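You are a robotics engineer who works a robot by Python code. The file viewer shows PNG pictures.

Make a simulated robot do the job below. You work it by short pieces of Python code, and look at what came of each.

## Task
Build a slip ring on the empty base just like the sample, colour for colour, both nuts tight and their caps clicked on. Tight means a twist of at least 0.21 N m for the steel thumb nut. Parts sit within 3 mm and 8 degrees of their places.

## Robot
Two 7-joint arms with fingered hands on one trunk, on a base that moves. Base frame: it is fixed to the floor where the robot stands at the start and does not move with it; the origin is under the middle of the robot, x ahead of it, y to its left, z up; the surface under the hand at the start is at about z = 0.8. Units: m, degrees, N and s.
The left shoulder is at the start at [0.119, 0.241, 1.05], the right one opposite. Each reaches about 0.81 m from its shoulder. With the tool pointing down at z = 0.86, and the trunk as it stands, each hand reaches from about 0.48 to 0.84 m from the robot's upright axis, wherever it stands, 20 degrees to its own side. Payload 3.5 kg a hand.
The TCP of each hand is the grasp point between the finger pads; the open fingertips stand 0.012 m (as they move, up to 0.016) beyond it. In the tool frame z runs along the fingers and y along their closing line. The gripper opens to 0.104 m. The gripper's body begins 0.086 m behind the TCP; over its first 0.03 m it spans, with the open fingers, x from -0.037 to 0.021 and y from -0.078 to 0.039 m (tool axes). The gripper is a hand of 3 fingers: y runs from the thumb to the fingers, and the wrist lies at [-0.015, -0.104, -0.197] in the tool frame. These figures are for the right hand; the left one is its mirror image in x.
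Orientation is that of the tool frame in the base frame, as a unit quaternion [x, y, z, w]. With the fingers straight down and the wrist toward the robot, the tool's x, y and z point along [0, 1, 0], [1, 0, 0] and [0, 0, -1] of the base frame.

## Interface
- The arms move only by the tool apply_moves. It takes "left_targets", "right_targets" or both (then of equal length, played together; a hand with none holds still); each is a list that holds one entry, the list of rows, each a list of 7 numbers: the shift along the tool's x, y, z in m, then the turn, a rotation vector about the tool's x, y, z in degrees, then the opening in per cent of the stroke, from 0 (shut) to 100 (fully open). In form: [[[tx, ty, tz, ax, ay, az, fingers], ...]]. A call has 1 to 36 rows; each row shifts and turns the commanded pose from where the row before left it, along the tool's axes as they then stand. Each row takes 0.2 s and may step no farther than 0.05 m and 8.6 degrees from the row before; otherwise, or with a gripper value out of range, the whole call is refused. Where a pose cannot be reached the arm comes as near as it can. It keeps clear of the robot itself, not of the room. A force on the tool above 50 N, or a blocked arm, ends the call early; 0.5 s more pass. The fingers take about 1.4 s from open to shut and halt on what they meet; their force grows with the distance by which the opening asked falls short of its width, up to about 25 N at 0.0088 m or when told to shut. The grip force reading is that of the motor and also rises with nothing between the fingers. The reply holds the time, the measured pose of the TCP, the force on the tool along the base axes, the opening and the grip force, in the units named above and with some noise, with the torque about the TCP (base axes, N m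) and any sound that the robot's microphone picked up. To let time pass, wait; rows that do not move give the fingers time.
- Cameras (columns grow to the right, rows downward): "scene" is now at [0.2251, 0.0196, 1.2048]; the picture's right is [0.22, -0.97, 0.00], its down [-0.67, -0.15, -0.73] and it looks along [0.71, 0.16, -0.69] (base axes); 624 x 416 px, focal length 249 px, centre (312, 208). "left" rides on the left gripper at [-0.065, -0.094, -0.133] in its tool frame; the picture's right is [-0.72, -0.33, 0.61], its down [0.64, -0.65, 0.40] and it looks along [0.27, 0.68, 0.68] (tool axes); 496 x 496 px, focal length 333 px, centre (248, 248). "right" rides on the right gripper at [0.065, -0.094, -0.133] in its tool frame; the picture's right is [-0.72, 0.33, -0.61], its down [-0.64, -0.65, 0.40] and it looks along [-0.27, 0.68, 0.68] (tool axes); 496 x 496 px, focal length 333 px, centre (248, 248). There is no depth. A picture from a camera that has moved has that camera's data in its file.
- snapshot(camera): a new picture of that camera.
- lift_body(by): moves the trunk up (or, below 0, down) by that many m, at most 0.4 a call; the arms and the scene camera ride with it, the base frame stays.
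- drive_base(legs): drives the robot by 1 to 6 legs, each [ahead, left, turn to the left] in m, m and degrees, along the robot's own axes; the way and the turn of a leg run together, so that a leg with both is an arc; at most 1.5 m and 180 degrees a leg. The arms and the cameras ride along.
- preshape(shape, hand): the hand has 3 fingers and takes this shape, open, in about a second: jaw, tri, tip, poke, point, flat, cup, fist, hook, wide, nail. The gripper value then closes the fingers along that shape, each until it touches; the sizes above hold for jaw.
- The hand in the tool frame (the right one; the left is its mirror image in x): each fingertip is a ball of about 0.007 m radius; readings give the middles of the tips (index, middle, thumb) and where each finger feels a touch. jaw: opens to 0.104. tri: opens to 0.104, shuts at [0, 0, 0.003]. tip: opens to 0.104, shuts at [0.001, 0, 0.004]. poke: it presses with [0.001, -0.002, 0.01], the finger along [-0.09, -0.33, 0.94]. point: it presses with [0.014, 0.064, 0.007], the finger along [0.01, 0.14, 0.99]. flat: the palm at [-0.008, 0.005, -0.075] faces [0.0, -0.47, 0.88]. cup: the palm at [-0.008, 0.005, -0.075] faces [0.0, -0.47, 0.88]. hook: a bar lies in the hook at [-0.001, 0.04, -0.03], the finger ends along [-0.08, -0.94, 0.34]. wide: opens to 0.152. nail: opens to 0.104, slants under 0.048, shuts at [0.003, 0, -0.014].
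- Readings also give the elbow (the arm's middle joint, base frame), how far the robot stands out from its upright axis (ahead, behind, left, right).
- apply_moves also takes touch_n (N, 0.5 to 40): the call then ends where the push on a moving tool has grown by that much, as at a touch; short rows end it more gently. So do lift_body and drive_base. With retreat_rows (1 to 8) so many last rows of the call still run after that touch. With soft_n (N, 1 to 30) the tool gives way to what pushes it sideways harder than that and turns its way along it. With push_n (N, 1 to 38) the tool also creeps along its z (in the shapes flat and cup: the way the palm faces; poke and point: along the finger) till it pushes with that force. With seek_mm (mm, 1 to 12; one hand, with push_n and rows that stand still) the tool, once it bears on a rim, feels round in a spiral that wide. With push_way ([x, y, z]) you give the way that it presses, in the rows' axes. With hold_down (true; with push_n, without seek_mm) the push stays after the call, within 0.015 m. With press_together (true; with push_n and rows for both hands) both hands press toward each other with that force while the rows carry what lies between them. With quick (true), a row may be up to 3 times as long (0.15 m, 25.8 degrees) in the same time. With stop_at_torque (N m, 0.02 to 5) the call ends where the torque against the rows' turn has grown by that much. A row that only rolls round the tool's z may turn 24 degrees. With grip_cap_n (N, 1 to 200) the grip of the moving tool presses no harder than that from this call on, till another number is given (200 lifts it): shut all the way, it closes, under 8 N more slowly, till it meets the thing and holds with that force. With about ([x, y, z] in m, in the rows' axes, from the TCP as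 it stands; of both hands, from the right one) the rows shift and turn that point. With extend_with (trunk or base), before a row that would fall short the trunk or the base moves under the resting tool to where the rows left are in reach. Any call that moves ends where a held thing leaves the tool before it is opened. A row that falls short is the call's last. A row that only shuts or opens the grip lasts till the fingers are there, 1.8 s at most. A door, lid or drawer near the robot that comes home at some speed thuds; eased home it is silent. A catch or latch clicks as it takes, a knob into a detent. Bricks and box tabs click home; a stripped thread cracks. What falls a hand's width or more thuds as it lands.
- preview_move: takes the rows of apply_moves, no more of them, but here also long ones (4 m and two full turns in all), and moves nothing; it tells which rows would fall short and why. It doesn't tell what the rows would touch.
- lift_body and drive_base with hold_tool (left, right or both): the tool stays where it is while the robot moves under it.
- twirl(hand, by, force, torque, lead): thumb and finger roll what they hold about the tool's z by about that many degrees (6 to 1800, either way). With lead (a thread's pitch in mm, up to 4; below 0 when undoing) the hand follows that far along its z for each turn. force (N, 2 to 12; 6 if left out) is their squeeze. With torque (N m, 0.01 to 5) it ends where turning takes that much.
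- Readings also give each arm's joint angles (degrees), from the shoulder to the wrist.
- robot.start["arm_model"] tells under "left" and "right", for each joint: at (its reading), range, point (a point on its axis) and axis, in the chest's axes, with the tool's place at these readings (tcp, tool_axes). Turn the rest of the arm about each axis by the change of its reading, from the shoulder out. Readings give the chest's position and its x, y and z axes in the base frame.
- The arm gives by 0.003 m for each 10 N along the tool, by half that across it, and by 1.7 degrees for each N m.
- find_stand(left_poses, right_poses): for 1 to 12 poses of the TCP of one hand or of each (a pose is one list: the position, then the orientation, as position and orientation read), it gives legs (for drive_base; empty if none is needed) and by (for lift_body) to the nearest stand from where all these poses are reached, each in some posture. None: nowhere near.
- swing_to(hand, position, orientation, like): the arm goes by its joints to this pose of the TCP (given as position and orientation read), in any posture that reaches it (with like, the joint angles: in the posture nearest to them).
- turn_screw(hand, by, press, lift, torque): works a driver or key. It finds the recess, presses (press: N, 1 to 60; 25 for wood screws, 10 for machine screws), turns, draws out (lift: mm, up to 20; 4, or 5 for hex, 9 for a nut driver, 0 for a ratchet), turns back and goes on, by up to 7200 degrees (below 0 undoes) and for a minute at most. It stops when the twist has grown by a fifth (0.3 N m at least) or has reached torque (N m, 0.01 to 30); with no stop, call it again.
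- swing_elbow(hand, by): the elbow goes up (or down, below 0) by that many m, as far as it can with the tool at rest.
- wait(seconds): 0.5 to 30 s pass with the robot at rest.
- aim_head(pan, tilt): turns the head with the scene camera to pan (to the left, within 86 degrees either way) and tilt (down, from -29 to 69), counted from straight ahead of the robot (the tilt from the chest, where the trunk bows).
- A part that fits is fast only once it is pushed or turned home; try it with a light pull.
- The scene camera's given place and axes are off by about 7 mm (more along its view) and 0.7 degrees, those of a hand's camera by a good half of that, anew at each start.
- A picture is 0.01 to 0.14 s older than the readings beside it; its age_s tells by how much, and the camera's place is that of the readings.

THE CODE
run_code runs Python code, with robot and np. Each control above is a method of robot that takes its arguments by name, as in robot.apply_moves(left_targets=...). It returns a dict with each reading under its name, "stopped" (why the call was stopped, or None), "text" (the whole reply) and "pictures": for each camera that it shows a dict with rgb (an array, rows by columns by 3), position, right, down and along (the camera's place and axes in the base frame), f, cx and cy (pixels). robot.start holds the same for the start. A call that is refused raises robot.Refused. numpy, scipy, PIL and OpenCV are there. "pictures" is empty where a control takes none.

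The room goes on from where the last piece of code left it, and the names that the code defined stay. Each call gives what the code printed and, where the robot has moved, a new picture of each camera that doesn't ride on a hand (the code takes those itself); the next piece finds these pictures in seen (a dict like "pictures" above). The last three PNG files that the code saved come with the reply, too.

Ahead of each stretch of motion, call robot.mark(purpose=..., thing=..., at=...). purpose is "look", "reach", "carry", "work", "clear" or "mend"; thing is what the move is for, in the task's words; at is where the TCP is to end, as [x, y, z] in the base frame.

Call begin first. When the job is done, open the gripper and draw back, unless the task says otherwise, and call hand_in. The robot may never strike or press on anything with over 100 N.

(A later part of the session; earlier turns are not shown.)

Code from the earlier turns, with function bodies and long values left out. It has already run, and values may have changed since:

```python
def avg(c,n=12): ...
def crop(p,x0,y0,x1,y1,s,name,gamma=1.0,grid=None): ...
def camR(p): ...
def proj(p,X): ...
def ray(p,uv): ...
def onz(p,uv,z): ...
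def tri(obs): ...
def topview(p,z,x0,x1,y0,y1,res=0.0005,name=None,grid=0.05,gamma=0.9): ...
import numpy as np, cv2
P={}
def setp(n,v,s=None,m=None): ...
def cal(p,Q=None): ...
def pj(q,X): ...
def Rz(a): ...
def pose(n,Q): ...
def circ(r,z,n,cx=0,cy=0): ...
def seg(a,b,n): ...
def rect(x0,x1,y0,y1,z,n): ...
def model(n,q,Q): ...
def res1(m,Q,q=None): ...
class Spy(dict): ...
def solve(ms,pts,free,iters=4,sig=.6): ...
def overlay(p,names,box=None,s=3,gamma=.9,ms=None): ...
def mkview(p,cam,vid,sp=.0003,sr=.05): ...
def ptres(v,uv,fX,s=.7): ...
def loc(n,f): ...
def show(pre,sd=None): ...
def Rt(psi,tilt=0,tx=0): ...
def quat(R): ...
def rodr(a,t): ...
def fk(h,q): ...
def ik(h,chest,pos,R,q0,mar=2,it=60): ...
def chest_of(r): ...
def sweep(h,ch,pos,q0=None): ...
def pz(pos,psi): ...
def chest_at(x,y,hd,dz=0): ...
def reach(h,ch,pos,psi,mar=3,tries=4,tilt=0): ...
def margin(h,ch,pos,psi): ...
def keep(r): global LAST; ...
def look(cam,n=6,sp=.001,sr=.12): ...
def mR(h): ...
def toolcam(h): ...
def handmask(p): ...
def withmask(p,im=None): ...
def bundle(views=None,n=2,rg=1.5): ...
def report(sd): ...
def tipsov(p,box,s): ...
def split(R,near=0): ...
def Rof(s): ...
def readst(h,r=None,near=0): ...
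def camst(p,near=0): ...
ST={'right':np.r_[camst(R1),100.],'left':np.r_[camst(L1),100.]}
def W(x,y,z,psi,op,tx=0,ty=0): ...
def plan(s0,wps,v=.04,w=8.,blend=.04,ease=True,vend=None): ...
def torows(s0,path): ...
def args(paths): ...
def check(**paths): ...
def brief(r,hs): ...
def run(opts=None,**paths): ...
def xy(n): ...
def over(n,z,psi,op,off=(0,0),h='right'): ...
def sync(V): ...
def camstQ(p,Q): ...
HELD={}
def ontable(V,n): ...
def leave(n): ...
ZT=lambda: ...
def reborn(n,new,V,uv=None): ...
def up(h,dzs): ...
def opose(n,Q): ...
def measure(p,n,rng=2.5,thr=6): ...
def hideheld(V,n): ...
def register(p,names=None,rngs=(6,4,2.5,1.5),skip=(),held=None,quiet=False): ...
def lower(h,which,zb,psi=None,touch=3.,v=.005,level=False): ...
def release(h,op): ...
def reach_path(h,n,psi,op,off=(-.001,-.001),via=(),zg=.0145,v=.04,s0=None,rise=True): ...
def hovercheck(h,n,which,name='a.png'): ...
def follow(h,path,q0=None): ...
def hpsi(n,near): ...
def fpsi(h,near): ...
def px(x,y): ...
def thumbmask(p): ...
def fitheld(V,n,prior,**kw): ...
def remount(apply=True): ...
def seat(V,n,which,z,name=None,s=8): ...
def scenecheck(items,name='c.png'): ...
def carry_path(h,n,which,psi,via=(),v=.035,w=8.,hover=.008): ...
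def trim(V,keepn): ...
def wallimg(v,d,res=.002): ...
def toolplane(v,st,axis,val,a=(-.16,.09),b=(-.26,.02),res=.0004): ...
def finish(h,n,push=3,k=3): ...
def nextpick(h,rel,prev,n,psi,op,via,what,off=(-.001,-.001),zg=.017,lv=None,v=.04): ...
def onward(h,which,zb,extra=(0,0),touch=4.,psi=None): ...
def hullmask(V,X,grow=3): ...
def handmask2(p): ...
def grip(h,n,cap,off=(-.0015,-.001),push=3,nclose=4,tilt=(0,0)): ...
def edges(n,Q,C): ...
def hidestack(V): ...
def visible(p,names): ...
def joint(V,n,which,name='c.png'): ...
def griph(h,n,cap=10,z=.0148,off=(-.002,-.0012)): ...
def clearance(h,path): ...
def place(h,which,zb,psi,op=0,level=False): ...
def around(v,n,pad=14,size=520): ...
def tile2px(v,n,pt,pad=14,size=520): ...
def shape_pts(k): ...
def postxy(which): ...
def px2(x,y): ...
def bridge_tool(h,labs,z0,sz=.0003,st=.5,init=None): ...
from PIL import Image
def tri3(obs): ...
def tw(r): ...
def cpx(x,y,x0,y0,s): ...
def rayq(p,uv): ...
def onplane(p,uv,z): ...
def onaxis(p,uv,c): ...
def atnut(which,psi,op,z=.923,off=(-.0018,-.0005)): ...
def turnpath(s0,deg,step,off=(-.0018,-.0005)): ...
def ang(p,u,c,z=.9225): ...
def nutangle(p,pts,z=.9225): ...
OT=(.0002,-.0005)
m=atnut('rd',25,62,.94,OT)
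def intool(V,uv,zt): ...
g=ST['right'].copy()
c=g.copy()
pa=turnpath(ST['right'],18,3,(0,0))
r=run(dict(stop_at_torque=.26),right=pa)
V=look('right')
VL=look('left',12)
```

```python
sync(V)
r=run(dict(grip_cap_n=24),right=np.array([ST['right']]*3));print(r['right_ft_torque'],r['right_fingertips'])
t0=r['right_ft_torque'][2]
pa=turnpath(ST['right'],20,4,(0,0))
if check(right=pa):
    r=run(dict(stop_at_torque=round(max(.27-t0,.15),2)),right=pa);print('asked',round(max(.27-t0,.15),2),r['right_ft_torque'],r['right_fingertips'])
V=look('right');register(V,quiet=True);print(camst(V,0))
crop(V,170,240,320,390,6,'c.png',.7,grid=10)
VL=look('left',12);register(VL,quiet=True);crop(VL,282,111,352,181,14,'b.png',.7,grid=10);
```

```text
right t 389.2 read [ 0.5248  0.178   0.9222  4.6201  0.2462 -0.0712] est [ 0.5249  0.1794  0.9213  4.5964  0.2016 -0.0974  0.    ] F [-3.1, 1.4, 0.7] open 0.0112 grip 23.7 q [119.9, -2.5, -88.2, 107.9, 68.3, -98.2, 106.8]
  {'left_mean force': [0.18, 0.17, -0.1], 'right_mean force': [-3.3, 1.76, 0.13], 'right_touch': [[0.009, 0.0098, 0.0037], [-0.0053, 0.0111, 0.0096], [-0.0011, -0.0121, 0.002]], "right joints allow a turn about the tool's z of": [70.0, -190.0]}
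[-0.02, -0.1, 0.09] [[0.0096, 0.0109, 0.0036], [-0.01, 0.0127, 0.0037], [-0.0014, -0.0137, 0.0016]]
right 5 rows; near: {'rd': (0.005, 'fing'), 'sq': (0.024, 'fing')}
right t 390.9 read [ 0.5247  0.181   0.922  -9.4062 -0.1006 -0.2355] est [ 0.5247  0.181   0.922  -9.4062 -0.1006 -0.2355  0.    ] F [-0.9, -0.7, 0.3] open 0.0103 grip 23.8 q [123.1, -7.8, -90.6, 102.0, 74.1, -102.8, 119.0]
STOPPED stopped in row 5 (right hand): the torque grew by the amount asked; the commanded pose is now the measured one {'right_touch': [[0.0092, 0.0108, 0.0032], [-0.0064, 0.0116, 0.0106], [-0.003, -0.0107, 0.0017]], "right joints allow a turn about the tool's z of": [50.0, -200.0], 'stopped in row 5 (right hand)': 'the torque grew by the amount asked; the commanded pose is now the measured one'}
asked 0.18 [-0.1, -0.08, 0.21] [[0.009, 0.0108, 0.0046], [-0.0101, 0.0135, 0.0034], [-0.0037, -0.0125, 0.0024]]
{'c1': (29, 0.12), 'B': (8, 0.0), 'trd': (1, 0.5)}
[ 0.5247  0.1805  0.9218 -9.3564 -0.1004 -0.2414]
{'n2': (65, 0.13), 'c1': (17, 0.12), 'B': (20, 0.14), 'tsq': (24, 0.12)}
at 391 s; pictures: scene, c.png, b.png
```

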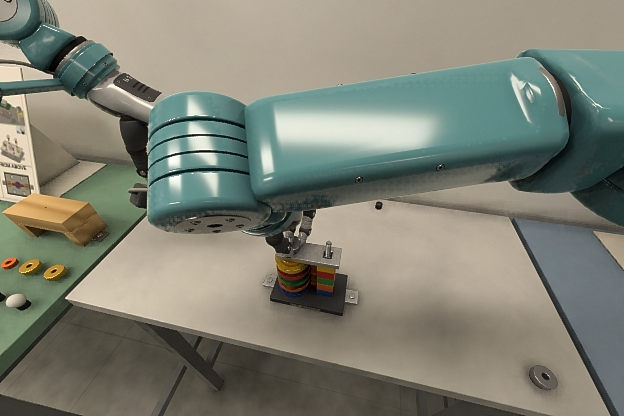

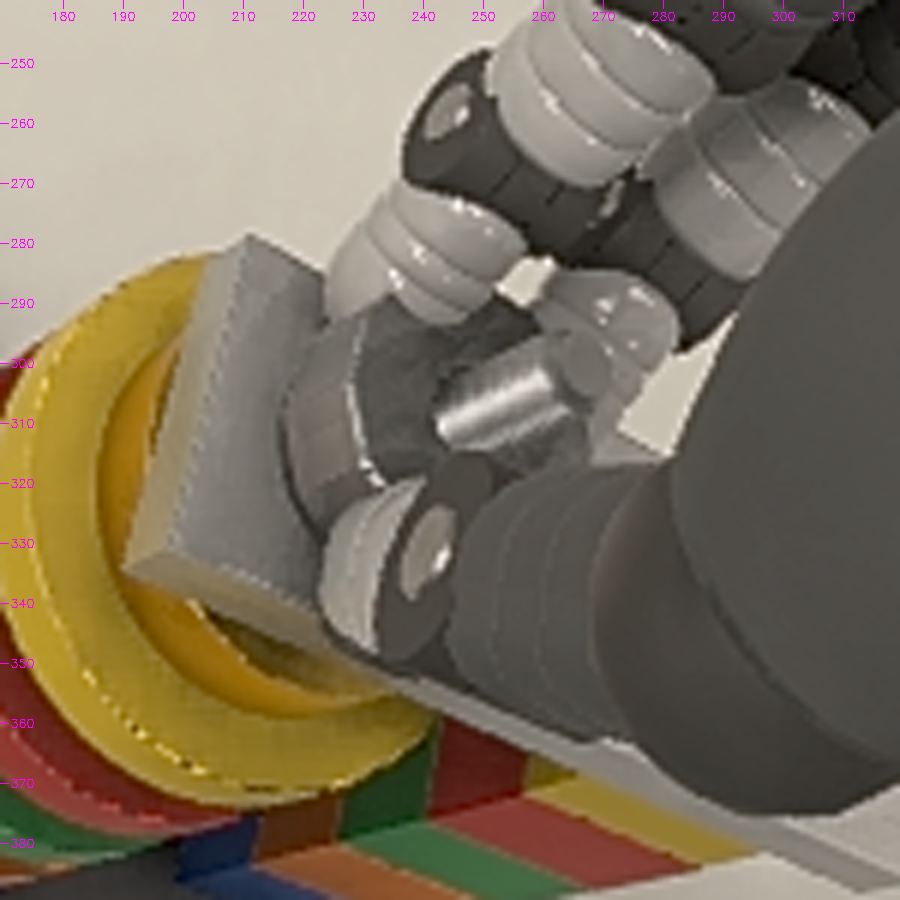

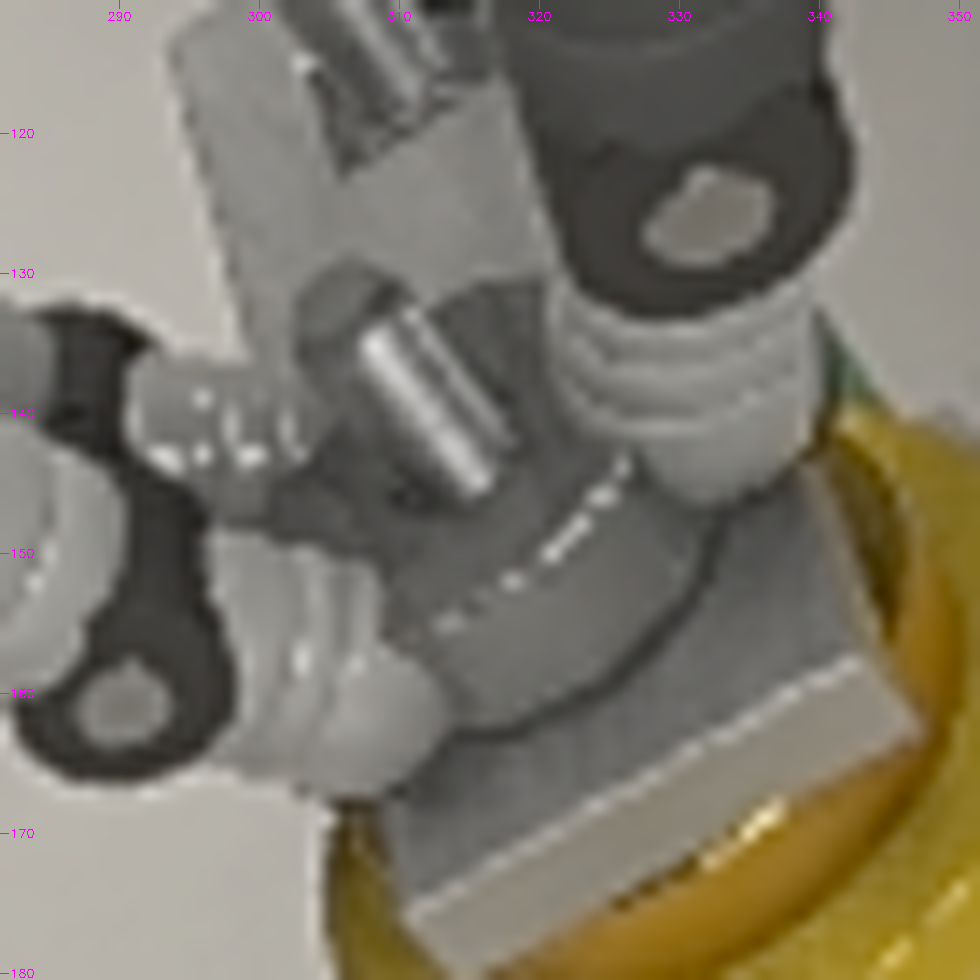

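```python
sync(V)
robot.mark(purpose='clear',thing='steel thumb nut',at=[0.525,0.18,0.965])
r=release('right',42)
s=ST['right'].copy();u=s.copy();u[2]=.972;u[4:6]=0;u[3]=5;u[6]=55
hv=over('n2',P['zt']+.066,120,100,(.0005,-.001))
m=W(.51,.04,.972,62,90)
pa=np.vstack([up('right',[.006,.010]),plan(up('right',[.006,.010])[-1],[u,m,hv],v=.04,w=8.3,blend=.025)])
robot.mark(purpose='reach',thing='steel thumb nut',at=[float(x) for x in hv[:3]])
print(len(pa),follow('right',pa))
if check(right=pa):
    r=run(right=pa)
    r=keep(robot.preshape(shape='tip',hand='right'));print(r['right_fingertips'])
    V=look('right');register(V);print(sync(V));print(ontable(V,'n2')[0])
    Image.fromarray(overlay(V,V['objs'],None,2,.8)).save('a.png')
```

```text
right t 392.4 read [ 0.5249  0.1813  0.922  -9.6552  0.1751  0.1479] est [ 0.5247  0.1805  0.9218 -9.3564 -0.1004 -0.2414 42.    ] F [0.2, 0.2, -0.5] open 0.0436 grip 0.1 q [123.0, -7.8, -90.6, 101.8, 74.2, -102.8, 119.3]
  {'left_mean force': [-0.02, -0.07, 0.28], 'right_mean force': [-0.6, 0.02, -0.01], "right joints allow a turn about the tool's z of": [50.0, -200.0]}
20 (np.float64(0.0002), array([ 89.,  75., -68., 119., 125., -86., -73.]))
right 20 rows; near: {'rd': (0.014, 'fing'), 'sq': (0.024, 'fing')}
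right t 396.9 read [  0.4769  -0.1857   0.8633 119.6562   0.4136   0.228 ] est [  0.4769  -0.1857   0.8633 119.6562   0.4136   0.228  100.    ] F [0.4, -0.1, -0.8] open 0.1029 grip 0.1 q [89.5, 75.9, -70.9, 119.5, 124.2, -84.2, -74.3]
  {"right joints allow a turn about the tool's z of": [60.0, -140.0]}
[[0.0001, 0.0579, 0.0023], [-0.0097, -0.0028, -0.0457], [0.0002, -0.0591, 0.0021]]
R147.p0=-0.95±0.31  R147.r0=-0.04±0.10  R147.p1=-1.40±0.40  R147.r1=-0.01±0.09  R147.p2=-0.54±0.66  R147.r2=0.00±0.05
{'n2': (57, 0.26), 'c2': (12, 0.14)}
[  0.4763  -0.1853   0.863  119.6285   0.3683   0.158  100.    ]
[-0.0029 -0.0062  0.0632]
at 398 s; pictures: scene, a.png
```

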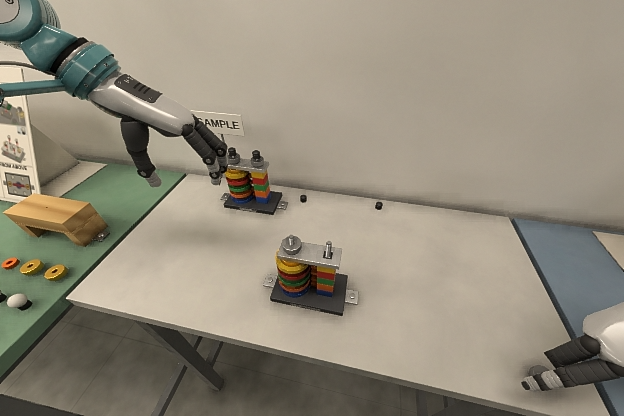

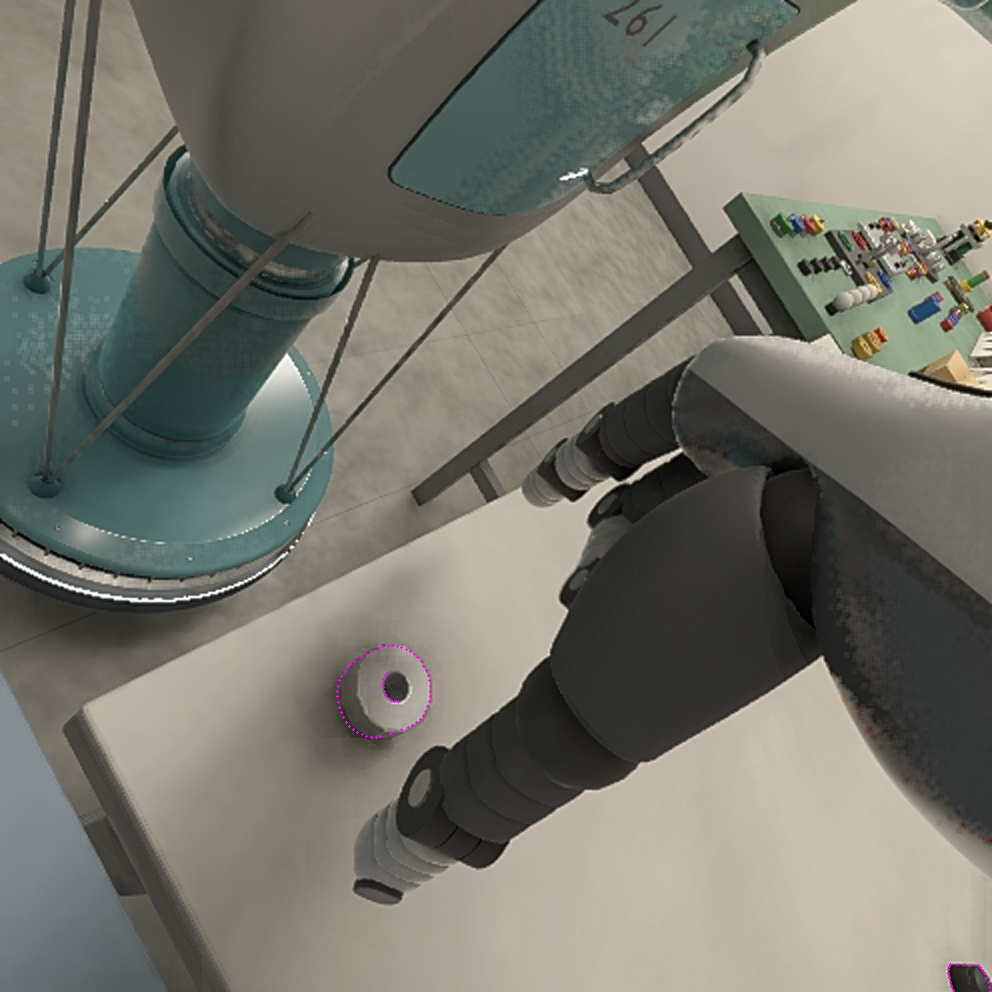

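```python
g=over('n2',P['zt']+.0128,120,38,(.0003,-.001))
a=g.copy();a[2]+=.02;a[6]=48
pa=plan(ST['right'],[a,g],v=.02,blend=.01)
robot.mark(purpose='reach',thing='steel thumb nut',at=[float(x) for x in g[:3]])
if check(right=pa):
    r=run(right=pa);print(r['right_fingertips'])
    V=look('right');register(V,quiet=True);print(camst(V,120),g)
    print('nut in tool',ontable(V,'n2')[0])
    Image.fromarray(overlay(V,['n2'],(120,180,380,440),3.5)).save('a.png')
```

```text
right 7 rows; near: {}
right t 400.0 read [  0.4847  -0.1895   0.8129 120.1285  -0.251    0.0511] est [  0.4815  -0.1878   0.8125 120.       0.       0.      38.    ] F [-0.1, -0.2, -0.5] open 0.041 grip 1.1 q [86.8, 74.8, -77.4, 117.1, 119.4, -79.1, -79.9]
  {"right joints allow a turn about the tool's z of": [70.0, -140.0]}
[[0.0001, 0.0258, 0.0045], [-0.009, -0.0037, -0.0472], [0.0004, -0.0296, 0.0038]]
{'n2': (27, 0.39)}
[  0.4825  -0.1892   0.813  120.126   -0.0717   0.1534] [  0.4815  -0.1878   0.8125 120.       0.       0.      38.    ]
nut in tool [0.0004 0.0007 0.0133]
at 400 s; pictures: scene, a.png
```

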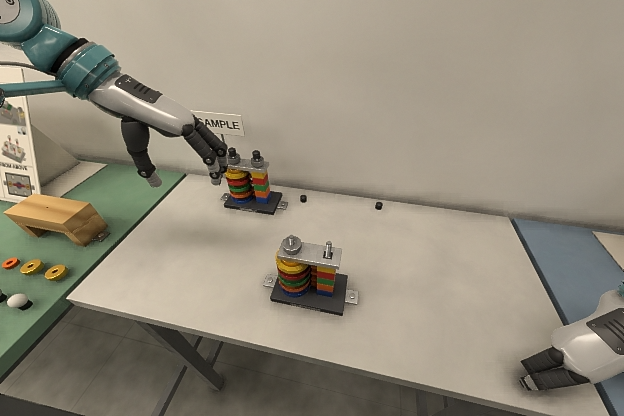

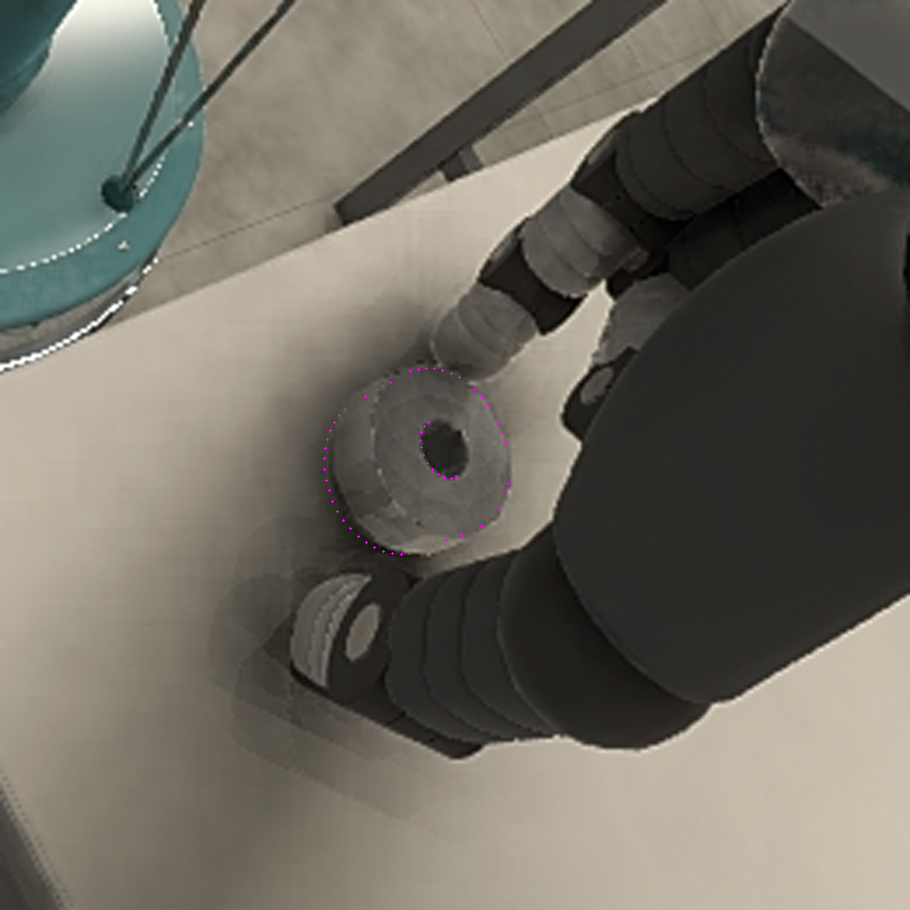

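```python
sync(V)
g=over('n2',P['zt']+.012,120,38,(.0002,-.0008));c=g.copy();c[6]=0
r=run(dict(grip_cap_n=9),right=np.array([g,c,c]));print(r['right_fingertips'])
V=look('right');register(V,skip=('n2',),quiet=True);print(sync(V))
HELD['right']=fitheld(V,'n2',ontable(V,'n2'),sp=(.003,.003,.0003),st=.5,sa=8)
Image.fromarray(overlay(V,['H'],(160,220,340,400),5)).save('a.png')
```

```text
right t 401.9 read [  0.4823  -0.1887   0.8124 120.1285  -0.1702   0.1915] est [  0.4815  -0.188    0.8117 120.       0.       0.       0.    ] F [0.0, 1.4, -0.2] open 0.0246 grip 8.8 q [86.6, 74.9, -77.4, 117.4, 119.3, -78.8, -79.7]
  {'left_mean force': [0.07, 0.1, -0.31], 'right_mean force': [-0.07, 0.3, 1.0], 'right_touch': [[0.0002, 0.0137, 0.0051], None, [0.0008, -0.015, 0.0027]], "right joints allow a turn about the tool's z of": [70.0, -140.0]}
[[-0.0003, 0.0163, 0.0033], [-0.0093, -0.0032, -0.0535], [0.0001, -0.0201, 0.0033]]
{}
[  0.4823  -0.188    0.8111 120.023   -0.0693   0.1931   0.    ]
H.x=482.43±0.66  H.y=-188.00±0.51  H.z=799.74±0.30  H.a=-0.00  H.tx=0.01±0.50  H.ty=-0.01±0.50
held in tool mm [-0.1 -0.1 11.4] edges 9 res 0.09
at 402 s; pictures: scene, a.png
```

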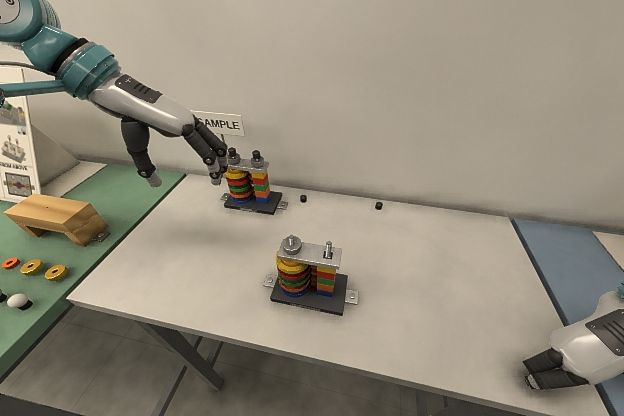

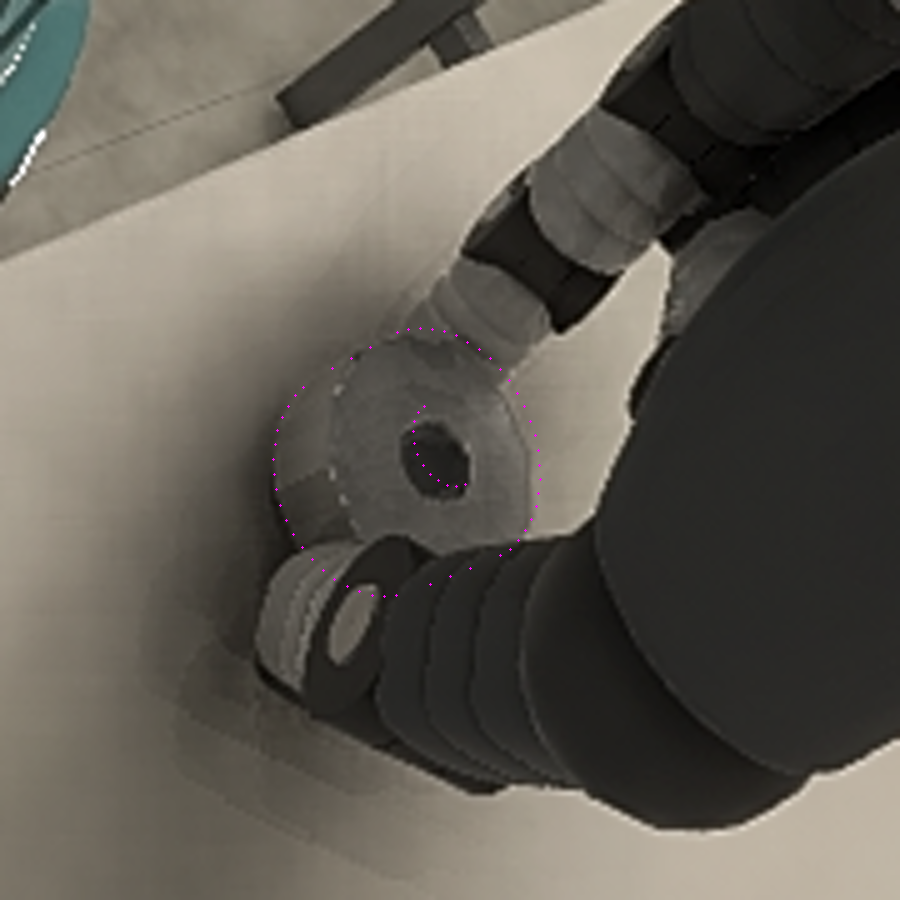

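```python
P['nut.h']=.013;P['nut.R']=.0133
top=intool(V,cpx(436,461,160,220,5),-.0007);print(top)
ST['right'][2]=.812
HELD['right']=(top+[0,0,.013],Rof(ST['right']).T)
leave('n2')
pa,tgt=carry_path('right','n2','sq',145,hover=.006)
robot.mark(purpose='carry',thing='steel thumb nut',at=[float(x) for x in tgt[:3]])
if check(right=pa):
    r=run(right=pa);print(r['right_fingertips'])
    V=look('right');register(V,held='n2',quiet=True);print(sync(V))
    pos,R=camstQ(V,P);topw=pos+R@top;print('top by hand',topw,(topw[:2]-postxy('sq'))*1e3)
    X=topw-[0,0,.013]+shape_pts('nut')
    Vs=look('scene',16);Vs['hide']={'held':(hullmask(Vs,X,3),())};register(Vs,quiet=True,rngs=(4,2.5,1.5))
    VL=look('left',10);VL['hide']={'held':(hullmask(VL,X,3),())};register(VL,quiet=True,rngs=(4,2.5,1.5))
    print([pj(cal(v),topw) for v in(Vs,VL,V)])
    Image.fromarray(overlay(Vs,['trd','tsq'],(275,205,360,265),12,.8)).save('a.png')
    Image.fromarray(overlay(VL,['trd','tsq'],(250,60,340,150),11,.7)).save('b.png')
    Image.fromarray(overlay(V,['trd','tsq','B'],(100,240,330,400),4.5,.7)).save('c.png')
```

```text
[-0.0001 -0.0014 -0.0007]
right 16 rows; near: {'sq': (0.009, 'thumb'), 'rd': (0.022, 'fing')}
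right t 405.6 read [  0.5288   0.1236   0.9543 144.7699   0.0527  -0.1017] est [  0.5273   0.1259   0.956  145.       0.       0.       0.    ] F [0.4, -0.2, -0.5] open 0.0246 grip 9.4 q [108.7, 8.9, -75.2, 79.3, 124.7, -91.5, -66.0]
  {'right_touch': [[-0.0009, 0.0127, 0.0039], None, [0.0013, -0.0153, 0.0032]], "right joints allow a turn about the tool's z of": [250.0, -100.0]}
[[-0.0003, 0.0163, 0.0033], [-0.0093, -0.0018, -0.0589], [0.0001, -0.0201, 0.0033]]
{'B': (27, 0.12)}
[  0.5269   0.1266   0.9544 144.8347   0.1034   0.0117   0.    ]
top by hand [0.5281 0.1259 0.9551] [-0.4437  0.7749]
{'c1': (24, 0.57), 'c2': (29, 0.15), 'B': (29, 0.12), 'trd': (23, 0.23), 'tsq': (3, 0.13)}
{'c1': (17, 0.12), 'B': (21, 0.13), 'tsq': (14, 0.24)}
[array([328.6014, 233.6333]), array([285.0922,  81.058 ]), array([246.2, 311.2])]
at 406 s; pictures: scene, a.png, b.png, c.png
```

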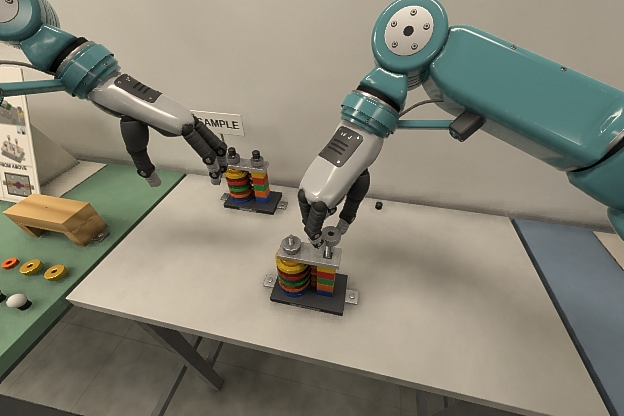

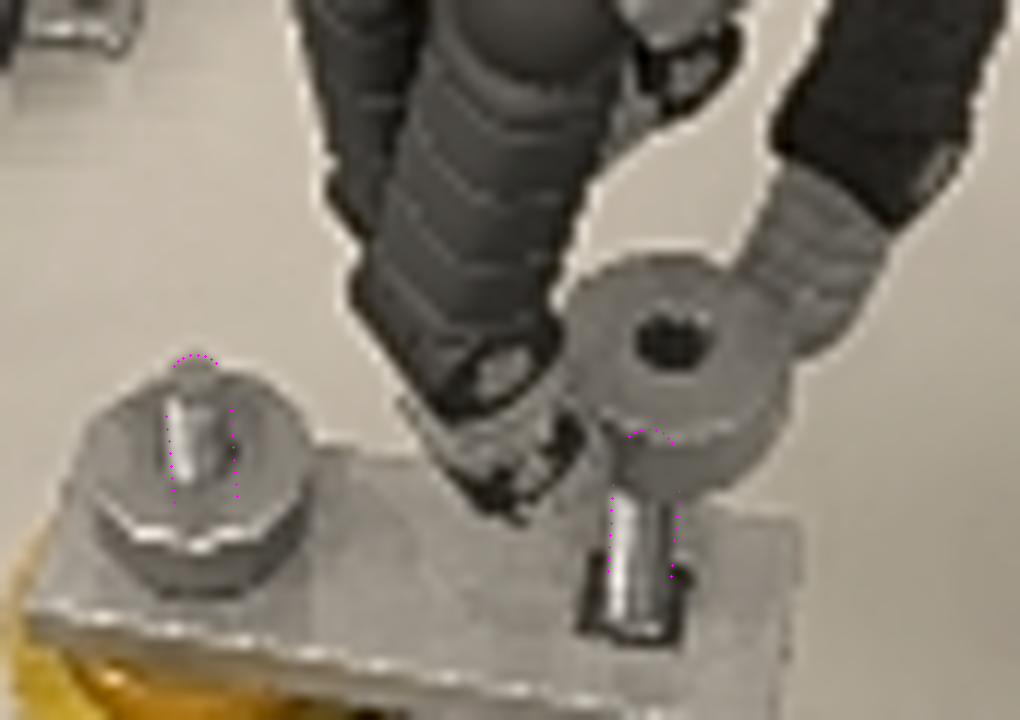

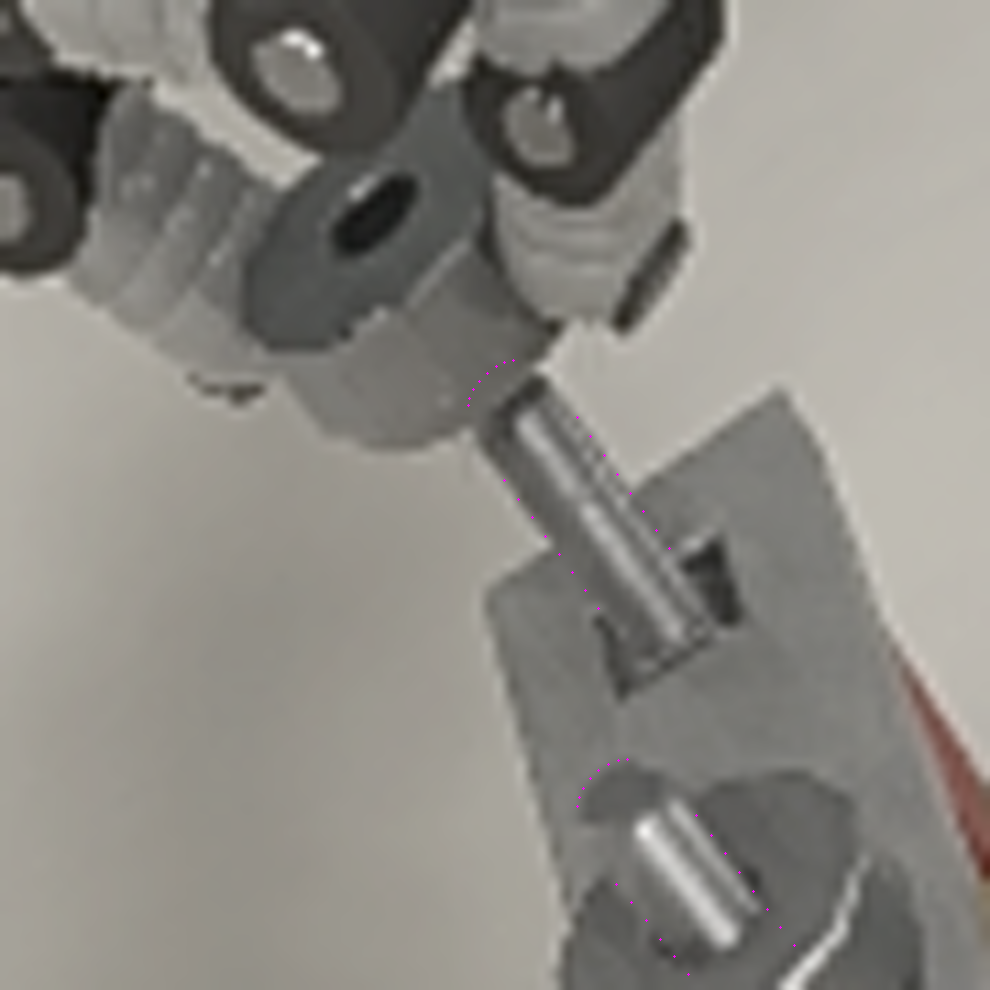

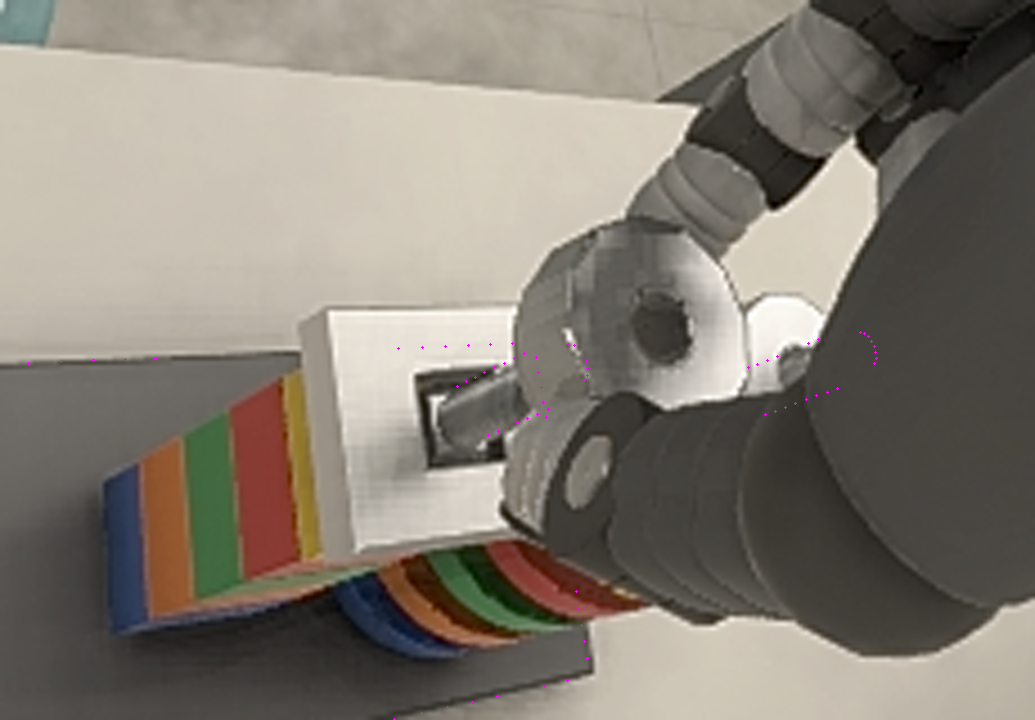

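```python
us,ul,ur=cpx(672,341,275,205,12),cpx(376,212,250,60,11),cpx(661,326,100,240,4.5)
for w in((1,1,0.001),(1,1,1)):
    X,res=tri3([(Vs,us,w[0]),(VL,ul,w[1]),(V,ur,w[2])]);print(X,res,(X[:2]-postxy('sq'))*1e3)
```

```text
[0.5285 0.1243 0.9575] [array([-0.52, -0.44]), array([-0.59, -0.51]), array([ 0.29, -1.4 ])] [-0.0366 -0.8856]
[0.5287 0.1241 0.9573] [array([-0.37, -0.4 ]), array([-0.65, -0.25]), array([-0.22, -0.85])] [ 0.1795 -1.0593]
at 406 s; pictures: none, as the robot has not moved
```

```python
ST['right'][:3]=np.array([.5286,.1242,.9574])-Rof(ST['right'])@top
a=place('right','sq',ZT()+.003,145);b=place('right','sq',.9125,145)
pa=np.vstack([[a],plan(a,[b],v=.003,ease=False)])
robot.mark(purpose='carry',thing='steel thumb nut',at=[float(x) for x in b[:3]])
r=run(dict(touch_n=3.),right=pa)
V=look('right');register(V,held='n2',quiet=True);print(camst(V,145))
Vs=look('scene',12)
crop(Vs,275,205,360,265,12,'a.png',.8);crop(V,100,240,330,400,4.5,'c.png',.7)
VL=look('left',8);crop(VL,260,70,350,160,11,'b.png',.7);
```

```text
right t 408.1 read [  0.5285   0.1273   0.9266 144.7699   0.1581  -0.3052] est [  0.5273   0.1259   0.9248 145.       0.       0.       0.    ] F [1.4, 0.1, 2.1] open 0.0247 grip 8.6 q [106.3, 9.6, -77.7, 80.8, 123.1, -88.6, -67.5]
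  {'right_touch': [[-0.0011, 0.0116, 0.0043], None, [0.0004, -0.0155, 0.0035]], "right joints allow a turn about the tool's z of": [240.0, -100.0]}
{'B': (28, 0.12)}
[  0.5264   0.1271   0.9258 144.8724   0.1717  -0.0484]
at 408 s; pictures: scene, a.png, c.png, b.png
```

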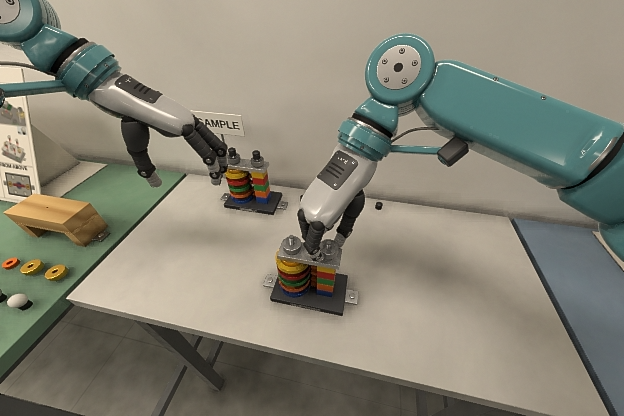

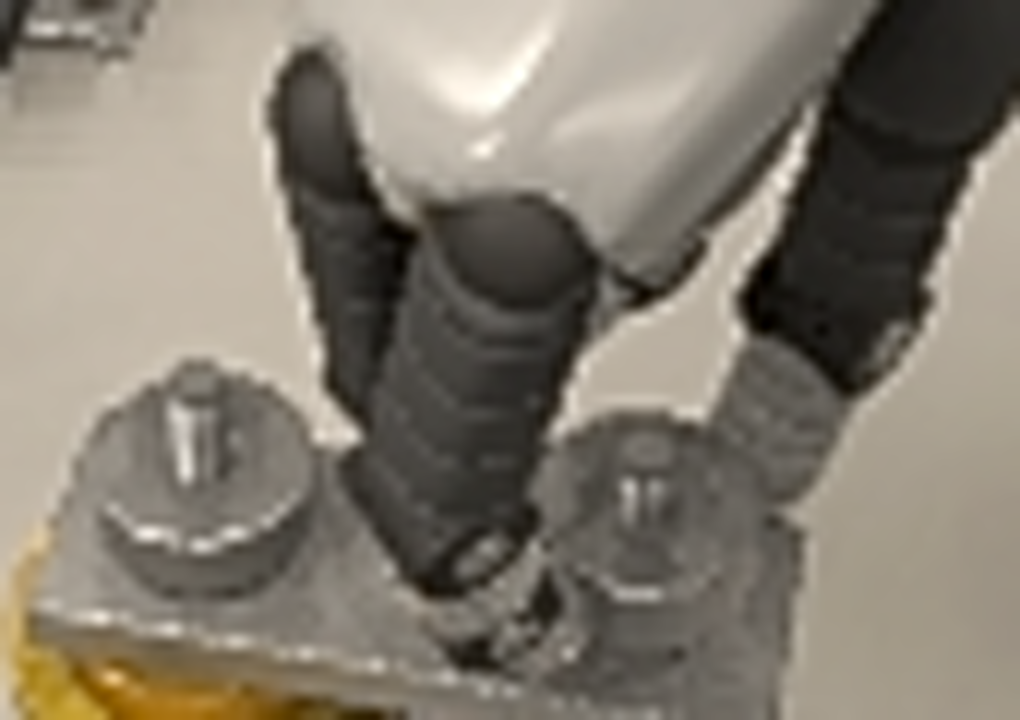

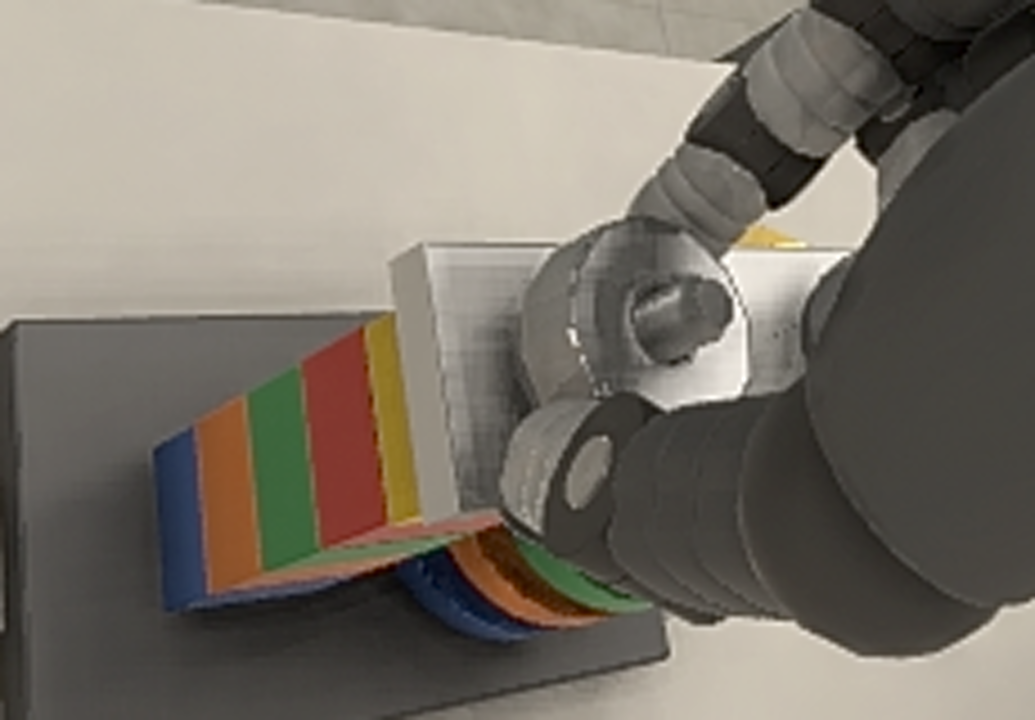

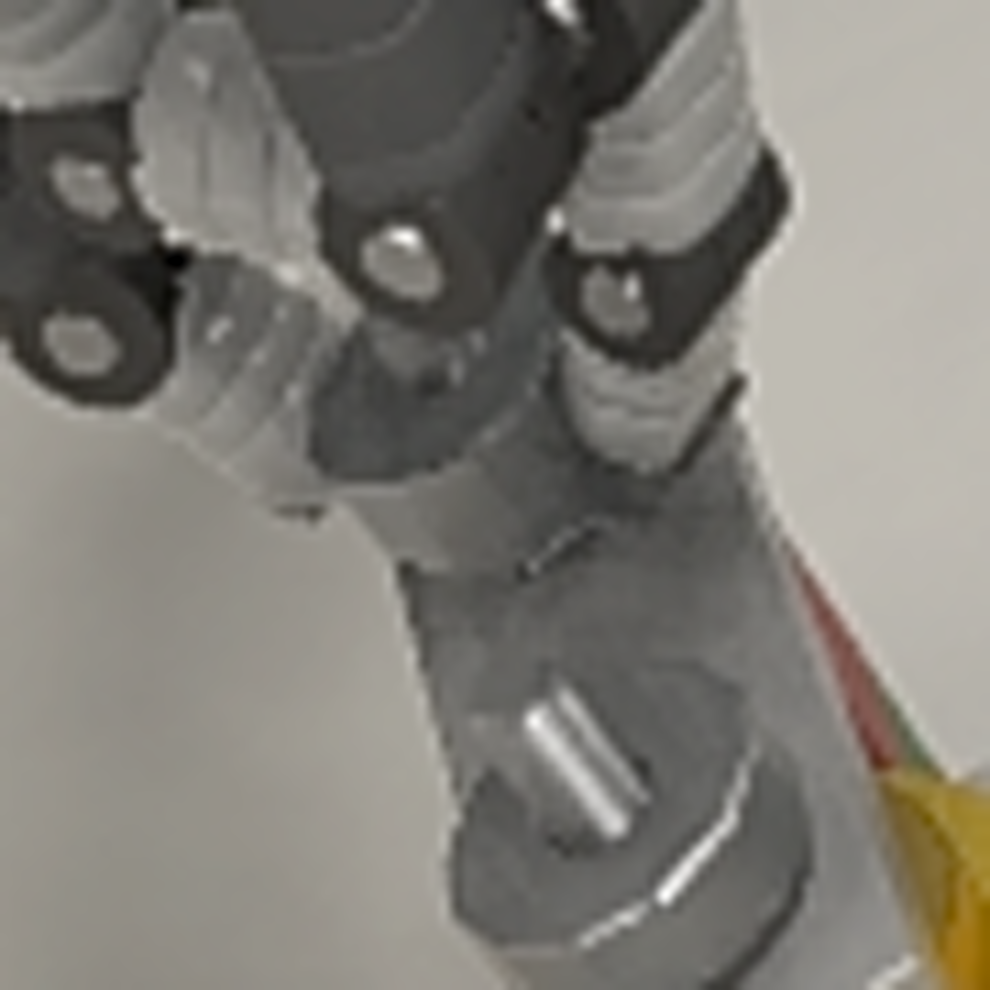

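```python
robot.mark(purpose='work',thing='steel thumb nut',at=[0.5275,0.126,0.9215])
r=keep(robot.twirl(hand='right',by=1080,force=7,lead=1.6));tw(r)
ST['right']=np.r_[readst('right',r,145),r['right_opening']/.00104]
V=look('right');register(V,held='n2',quiet=True);print(camst(V,145))
Vs=look('scene',12)
crop(Vs,275,205,360,265,12,'a.png',.8);crop(V,190,255,310,365,8,'c.png',.7,grid=10)
VL=look('left',8);crop(VL,260,70,350,160,11,'b.png',.7);
```

```text
time_s: 461.6
right_position: [0.5284, 0.1251, 0.9198]
right_orientation: [-0.461, 0.887, -0.003, 0.001]
right_contact_force: [-0.1, -0.3, -0.2]
right_ft_torque: [0.03, 0.0, -0.02]
right_opening: 0.0313
right_gripper_force: 0.0
right_shape: tip
right_fingertips: [[0.0066, 0.0206, 0.0037], [-0.0084, -0.0023, -0.0516], [-0.0068, -0.023, 0.0028]]
right_joint angles: [105.8, 9.4, -78.0, 80.9, 122.5, -88.5, -67.6]
right_elbow: [0.5204, -0.1765, 1.0594]
fingers rolled: 1080.0
strokes: 27
{'B': (26, 0.12)}
[  0.5263   0.1274   0.9193 144.8008  -0.2883  -0.2516]
at 462 s; pictures: scene, a.png, c.png, b.png
```

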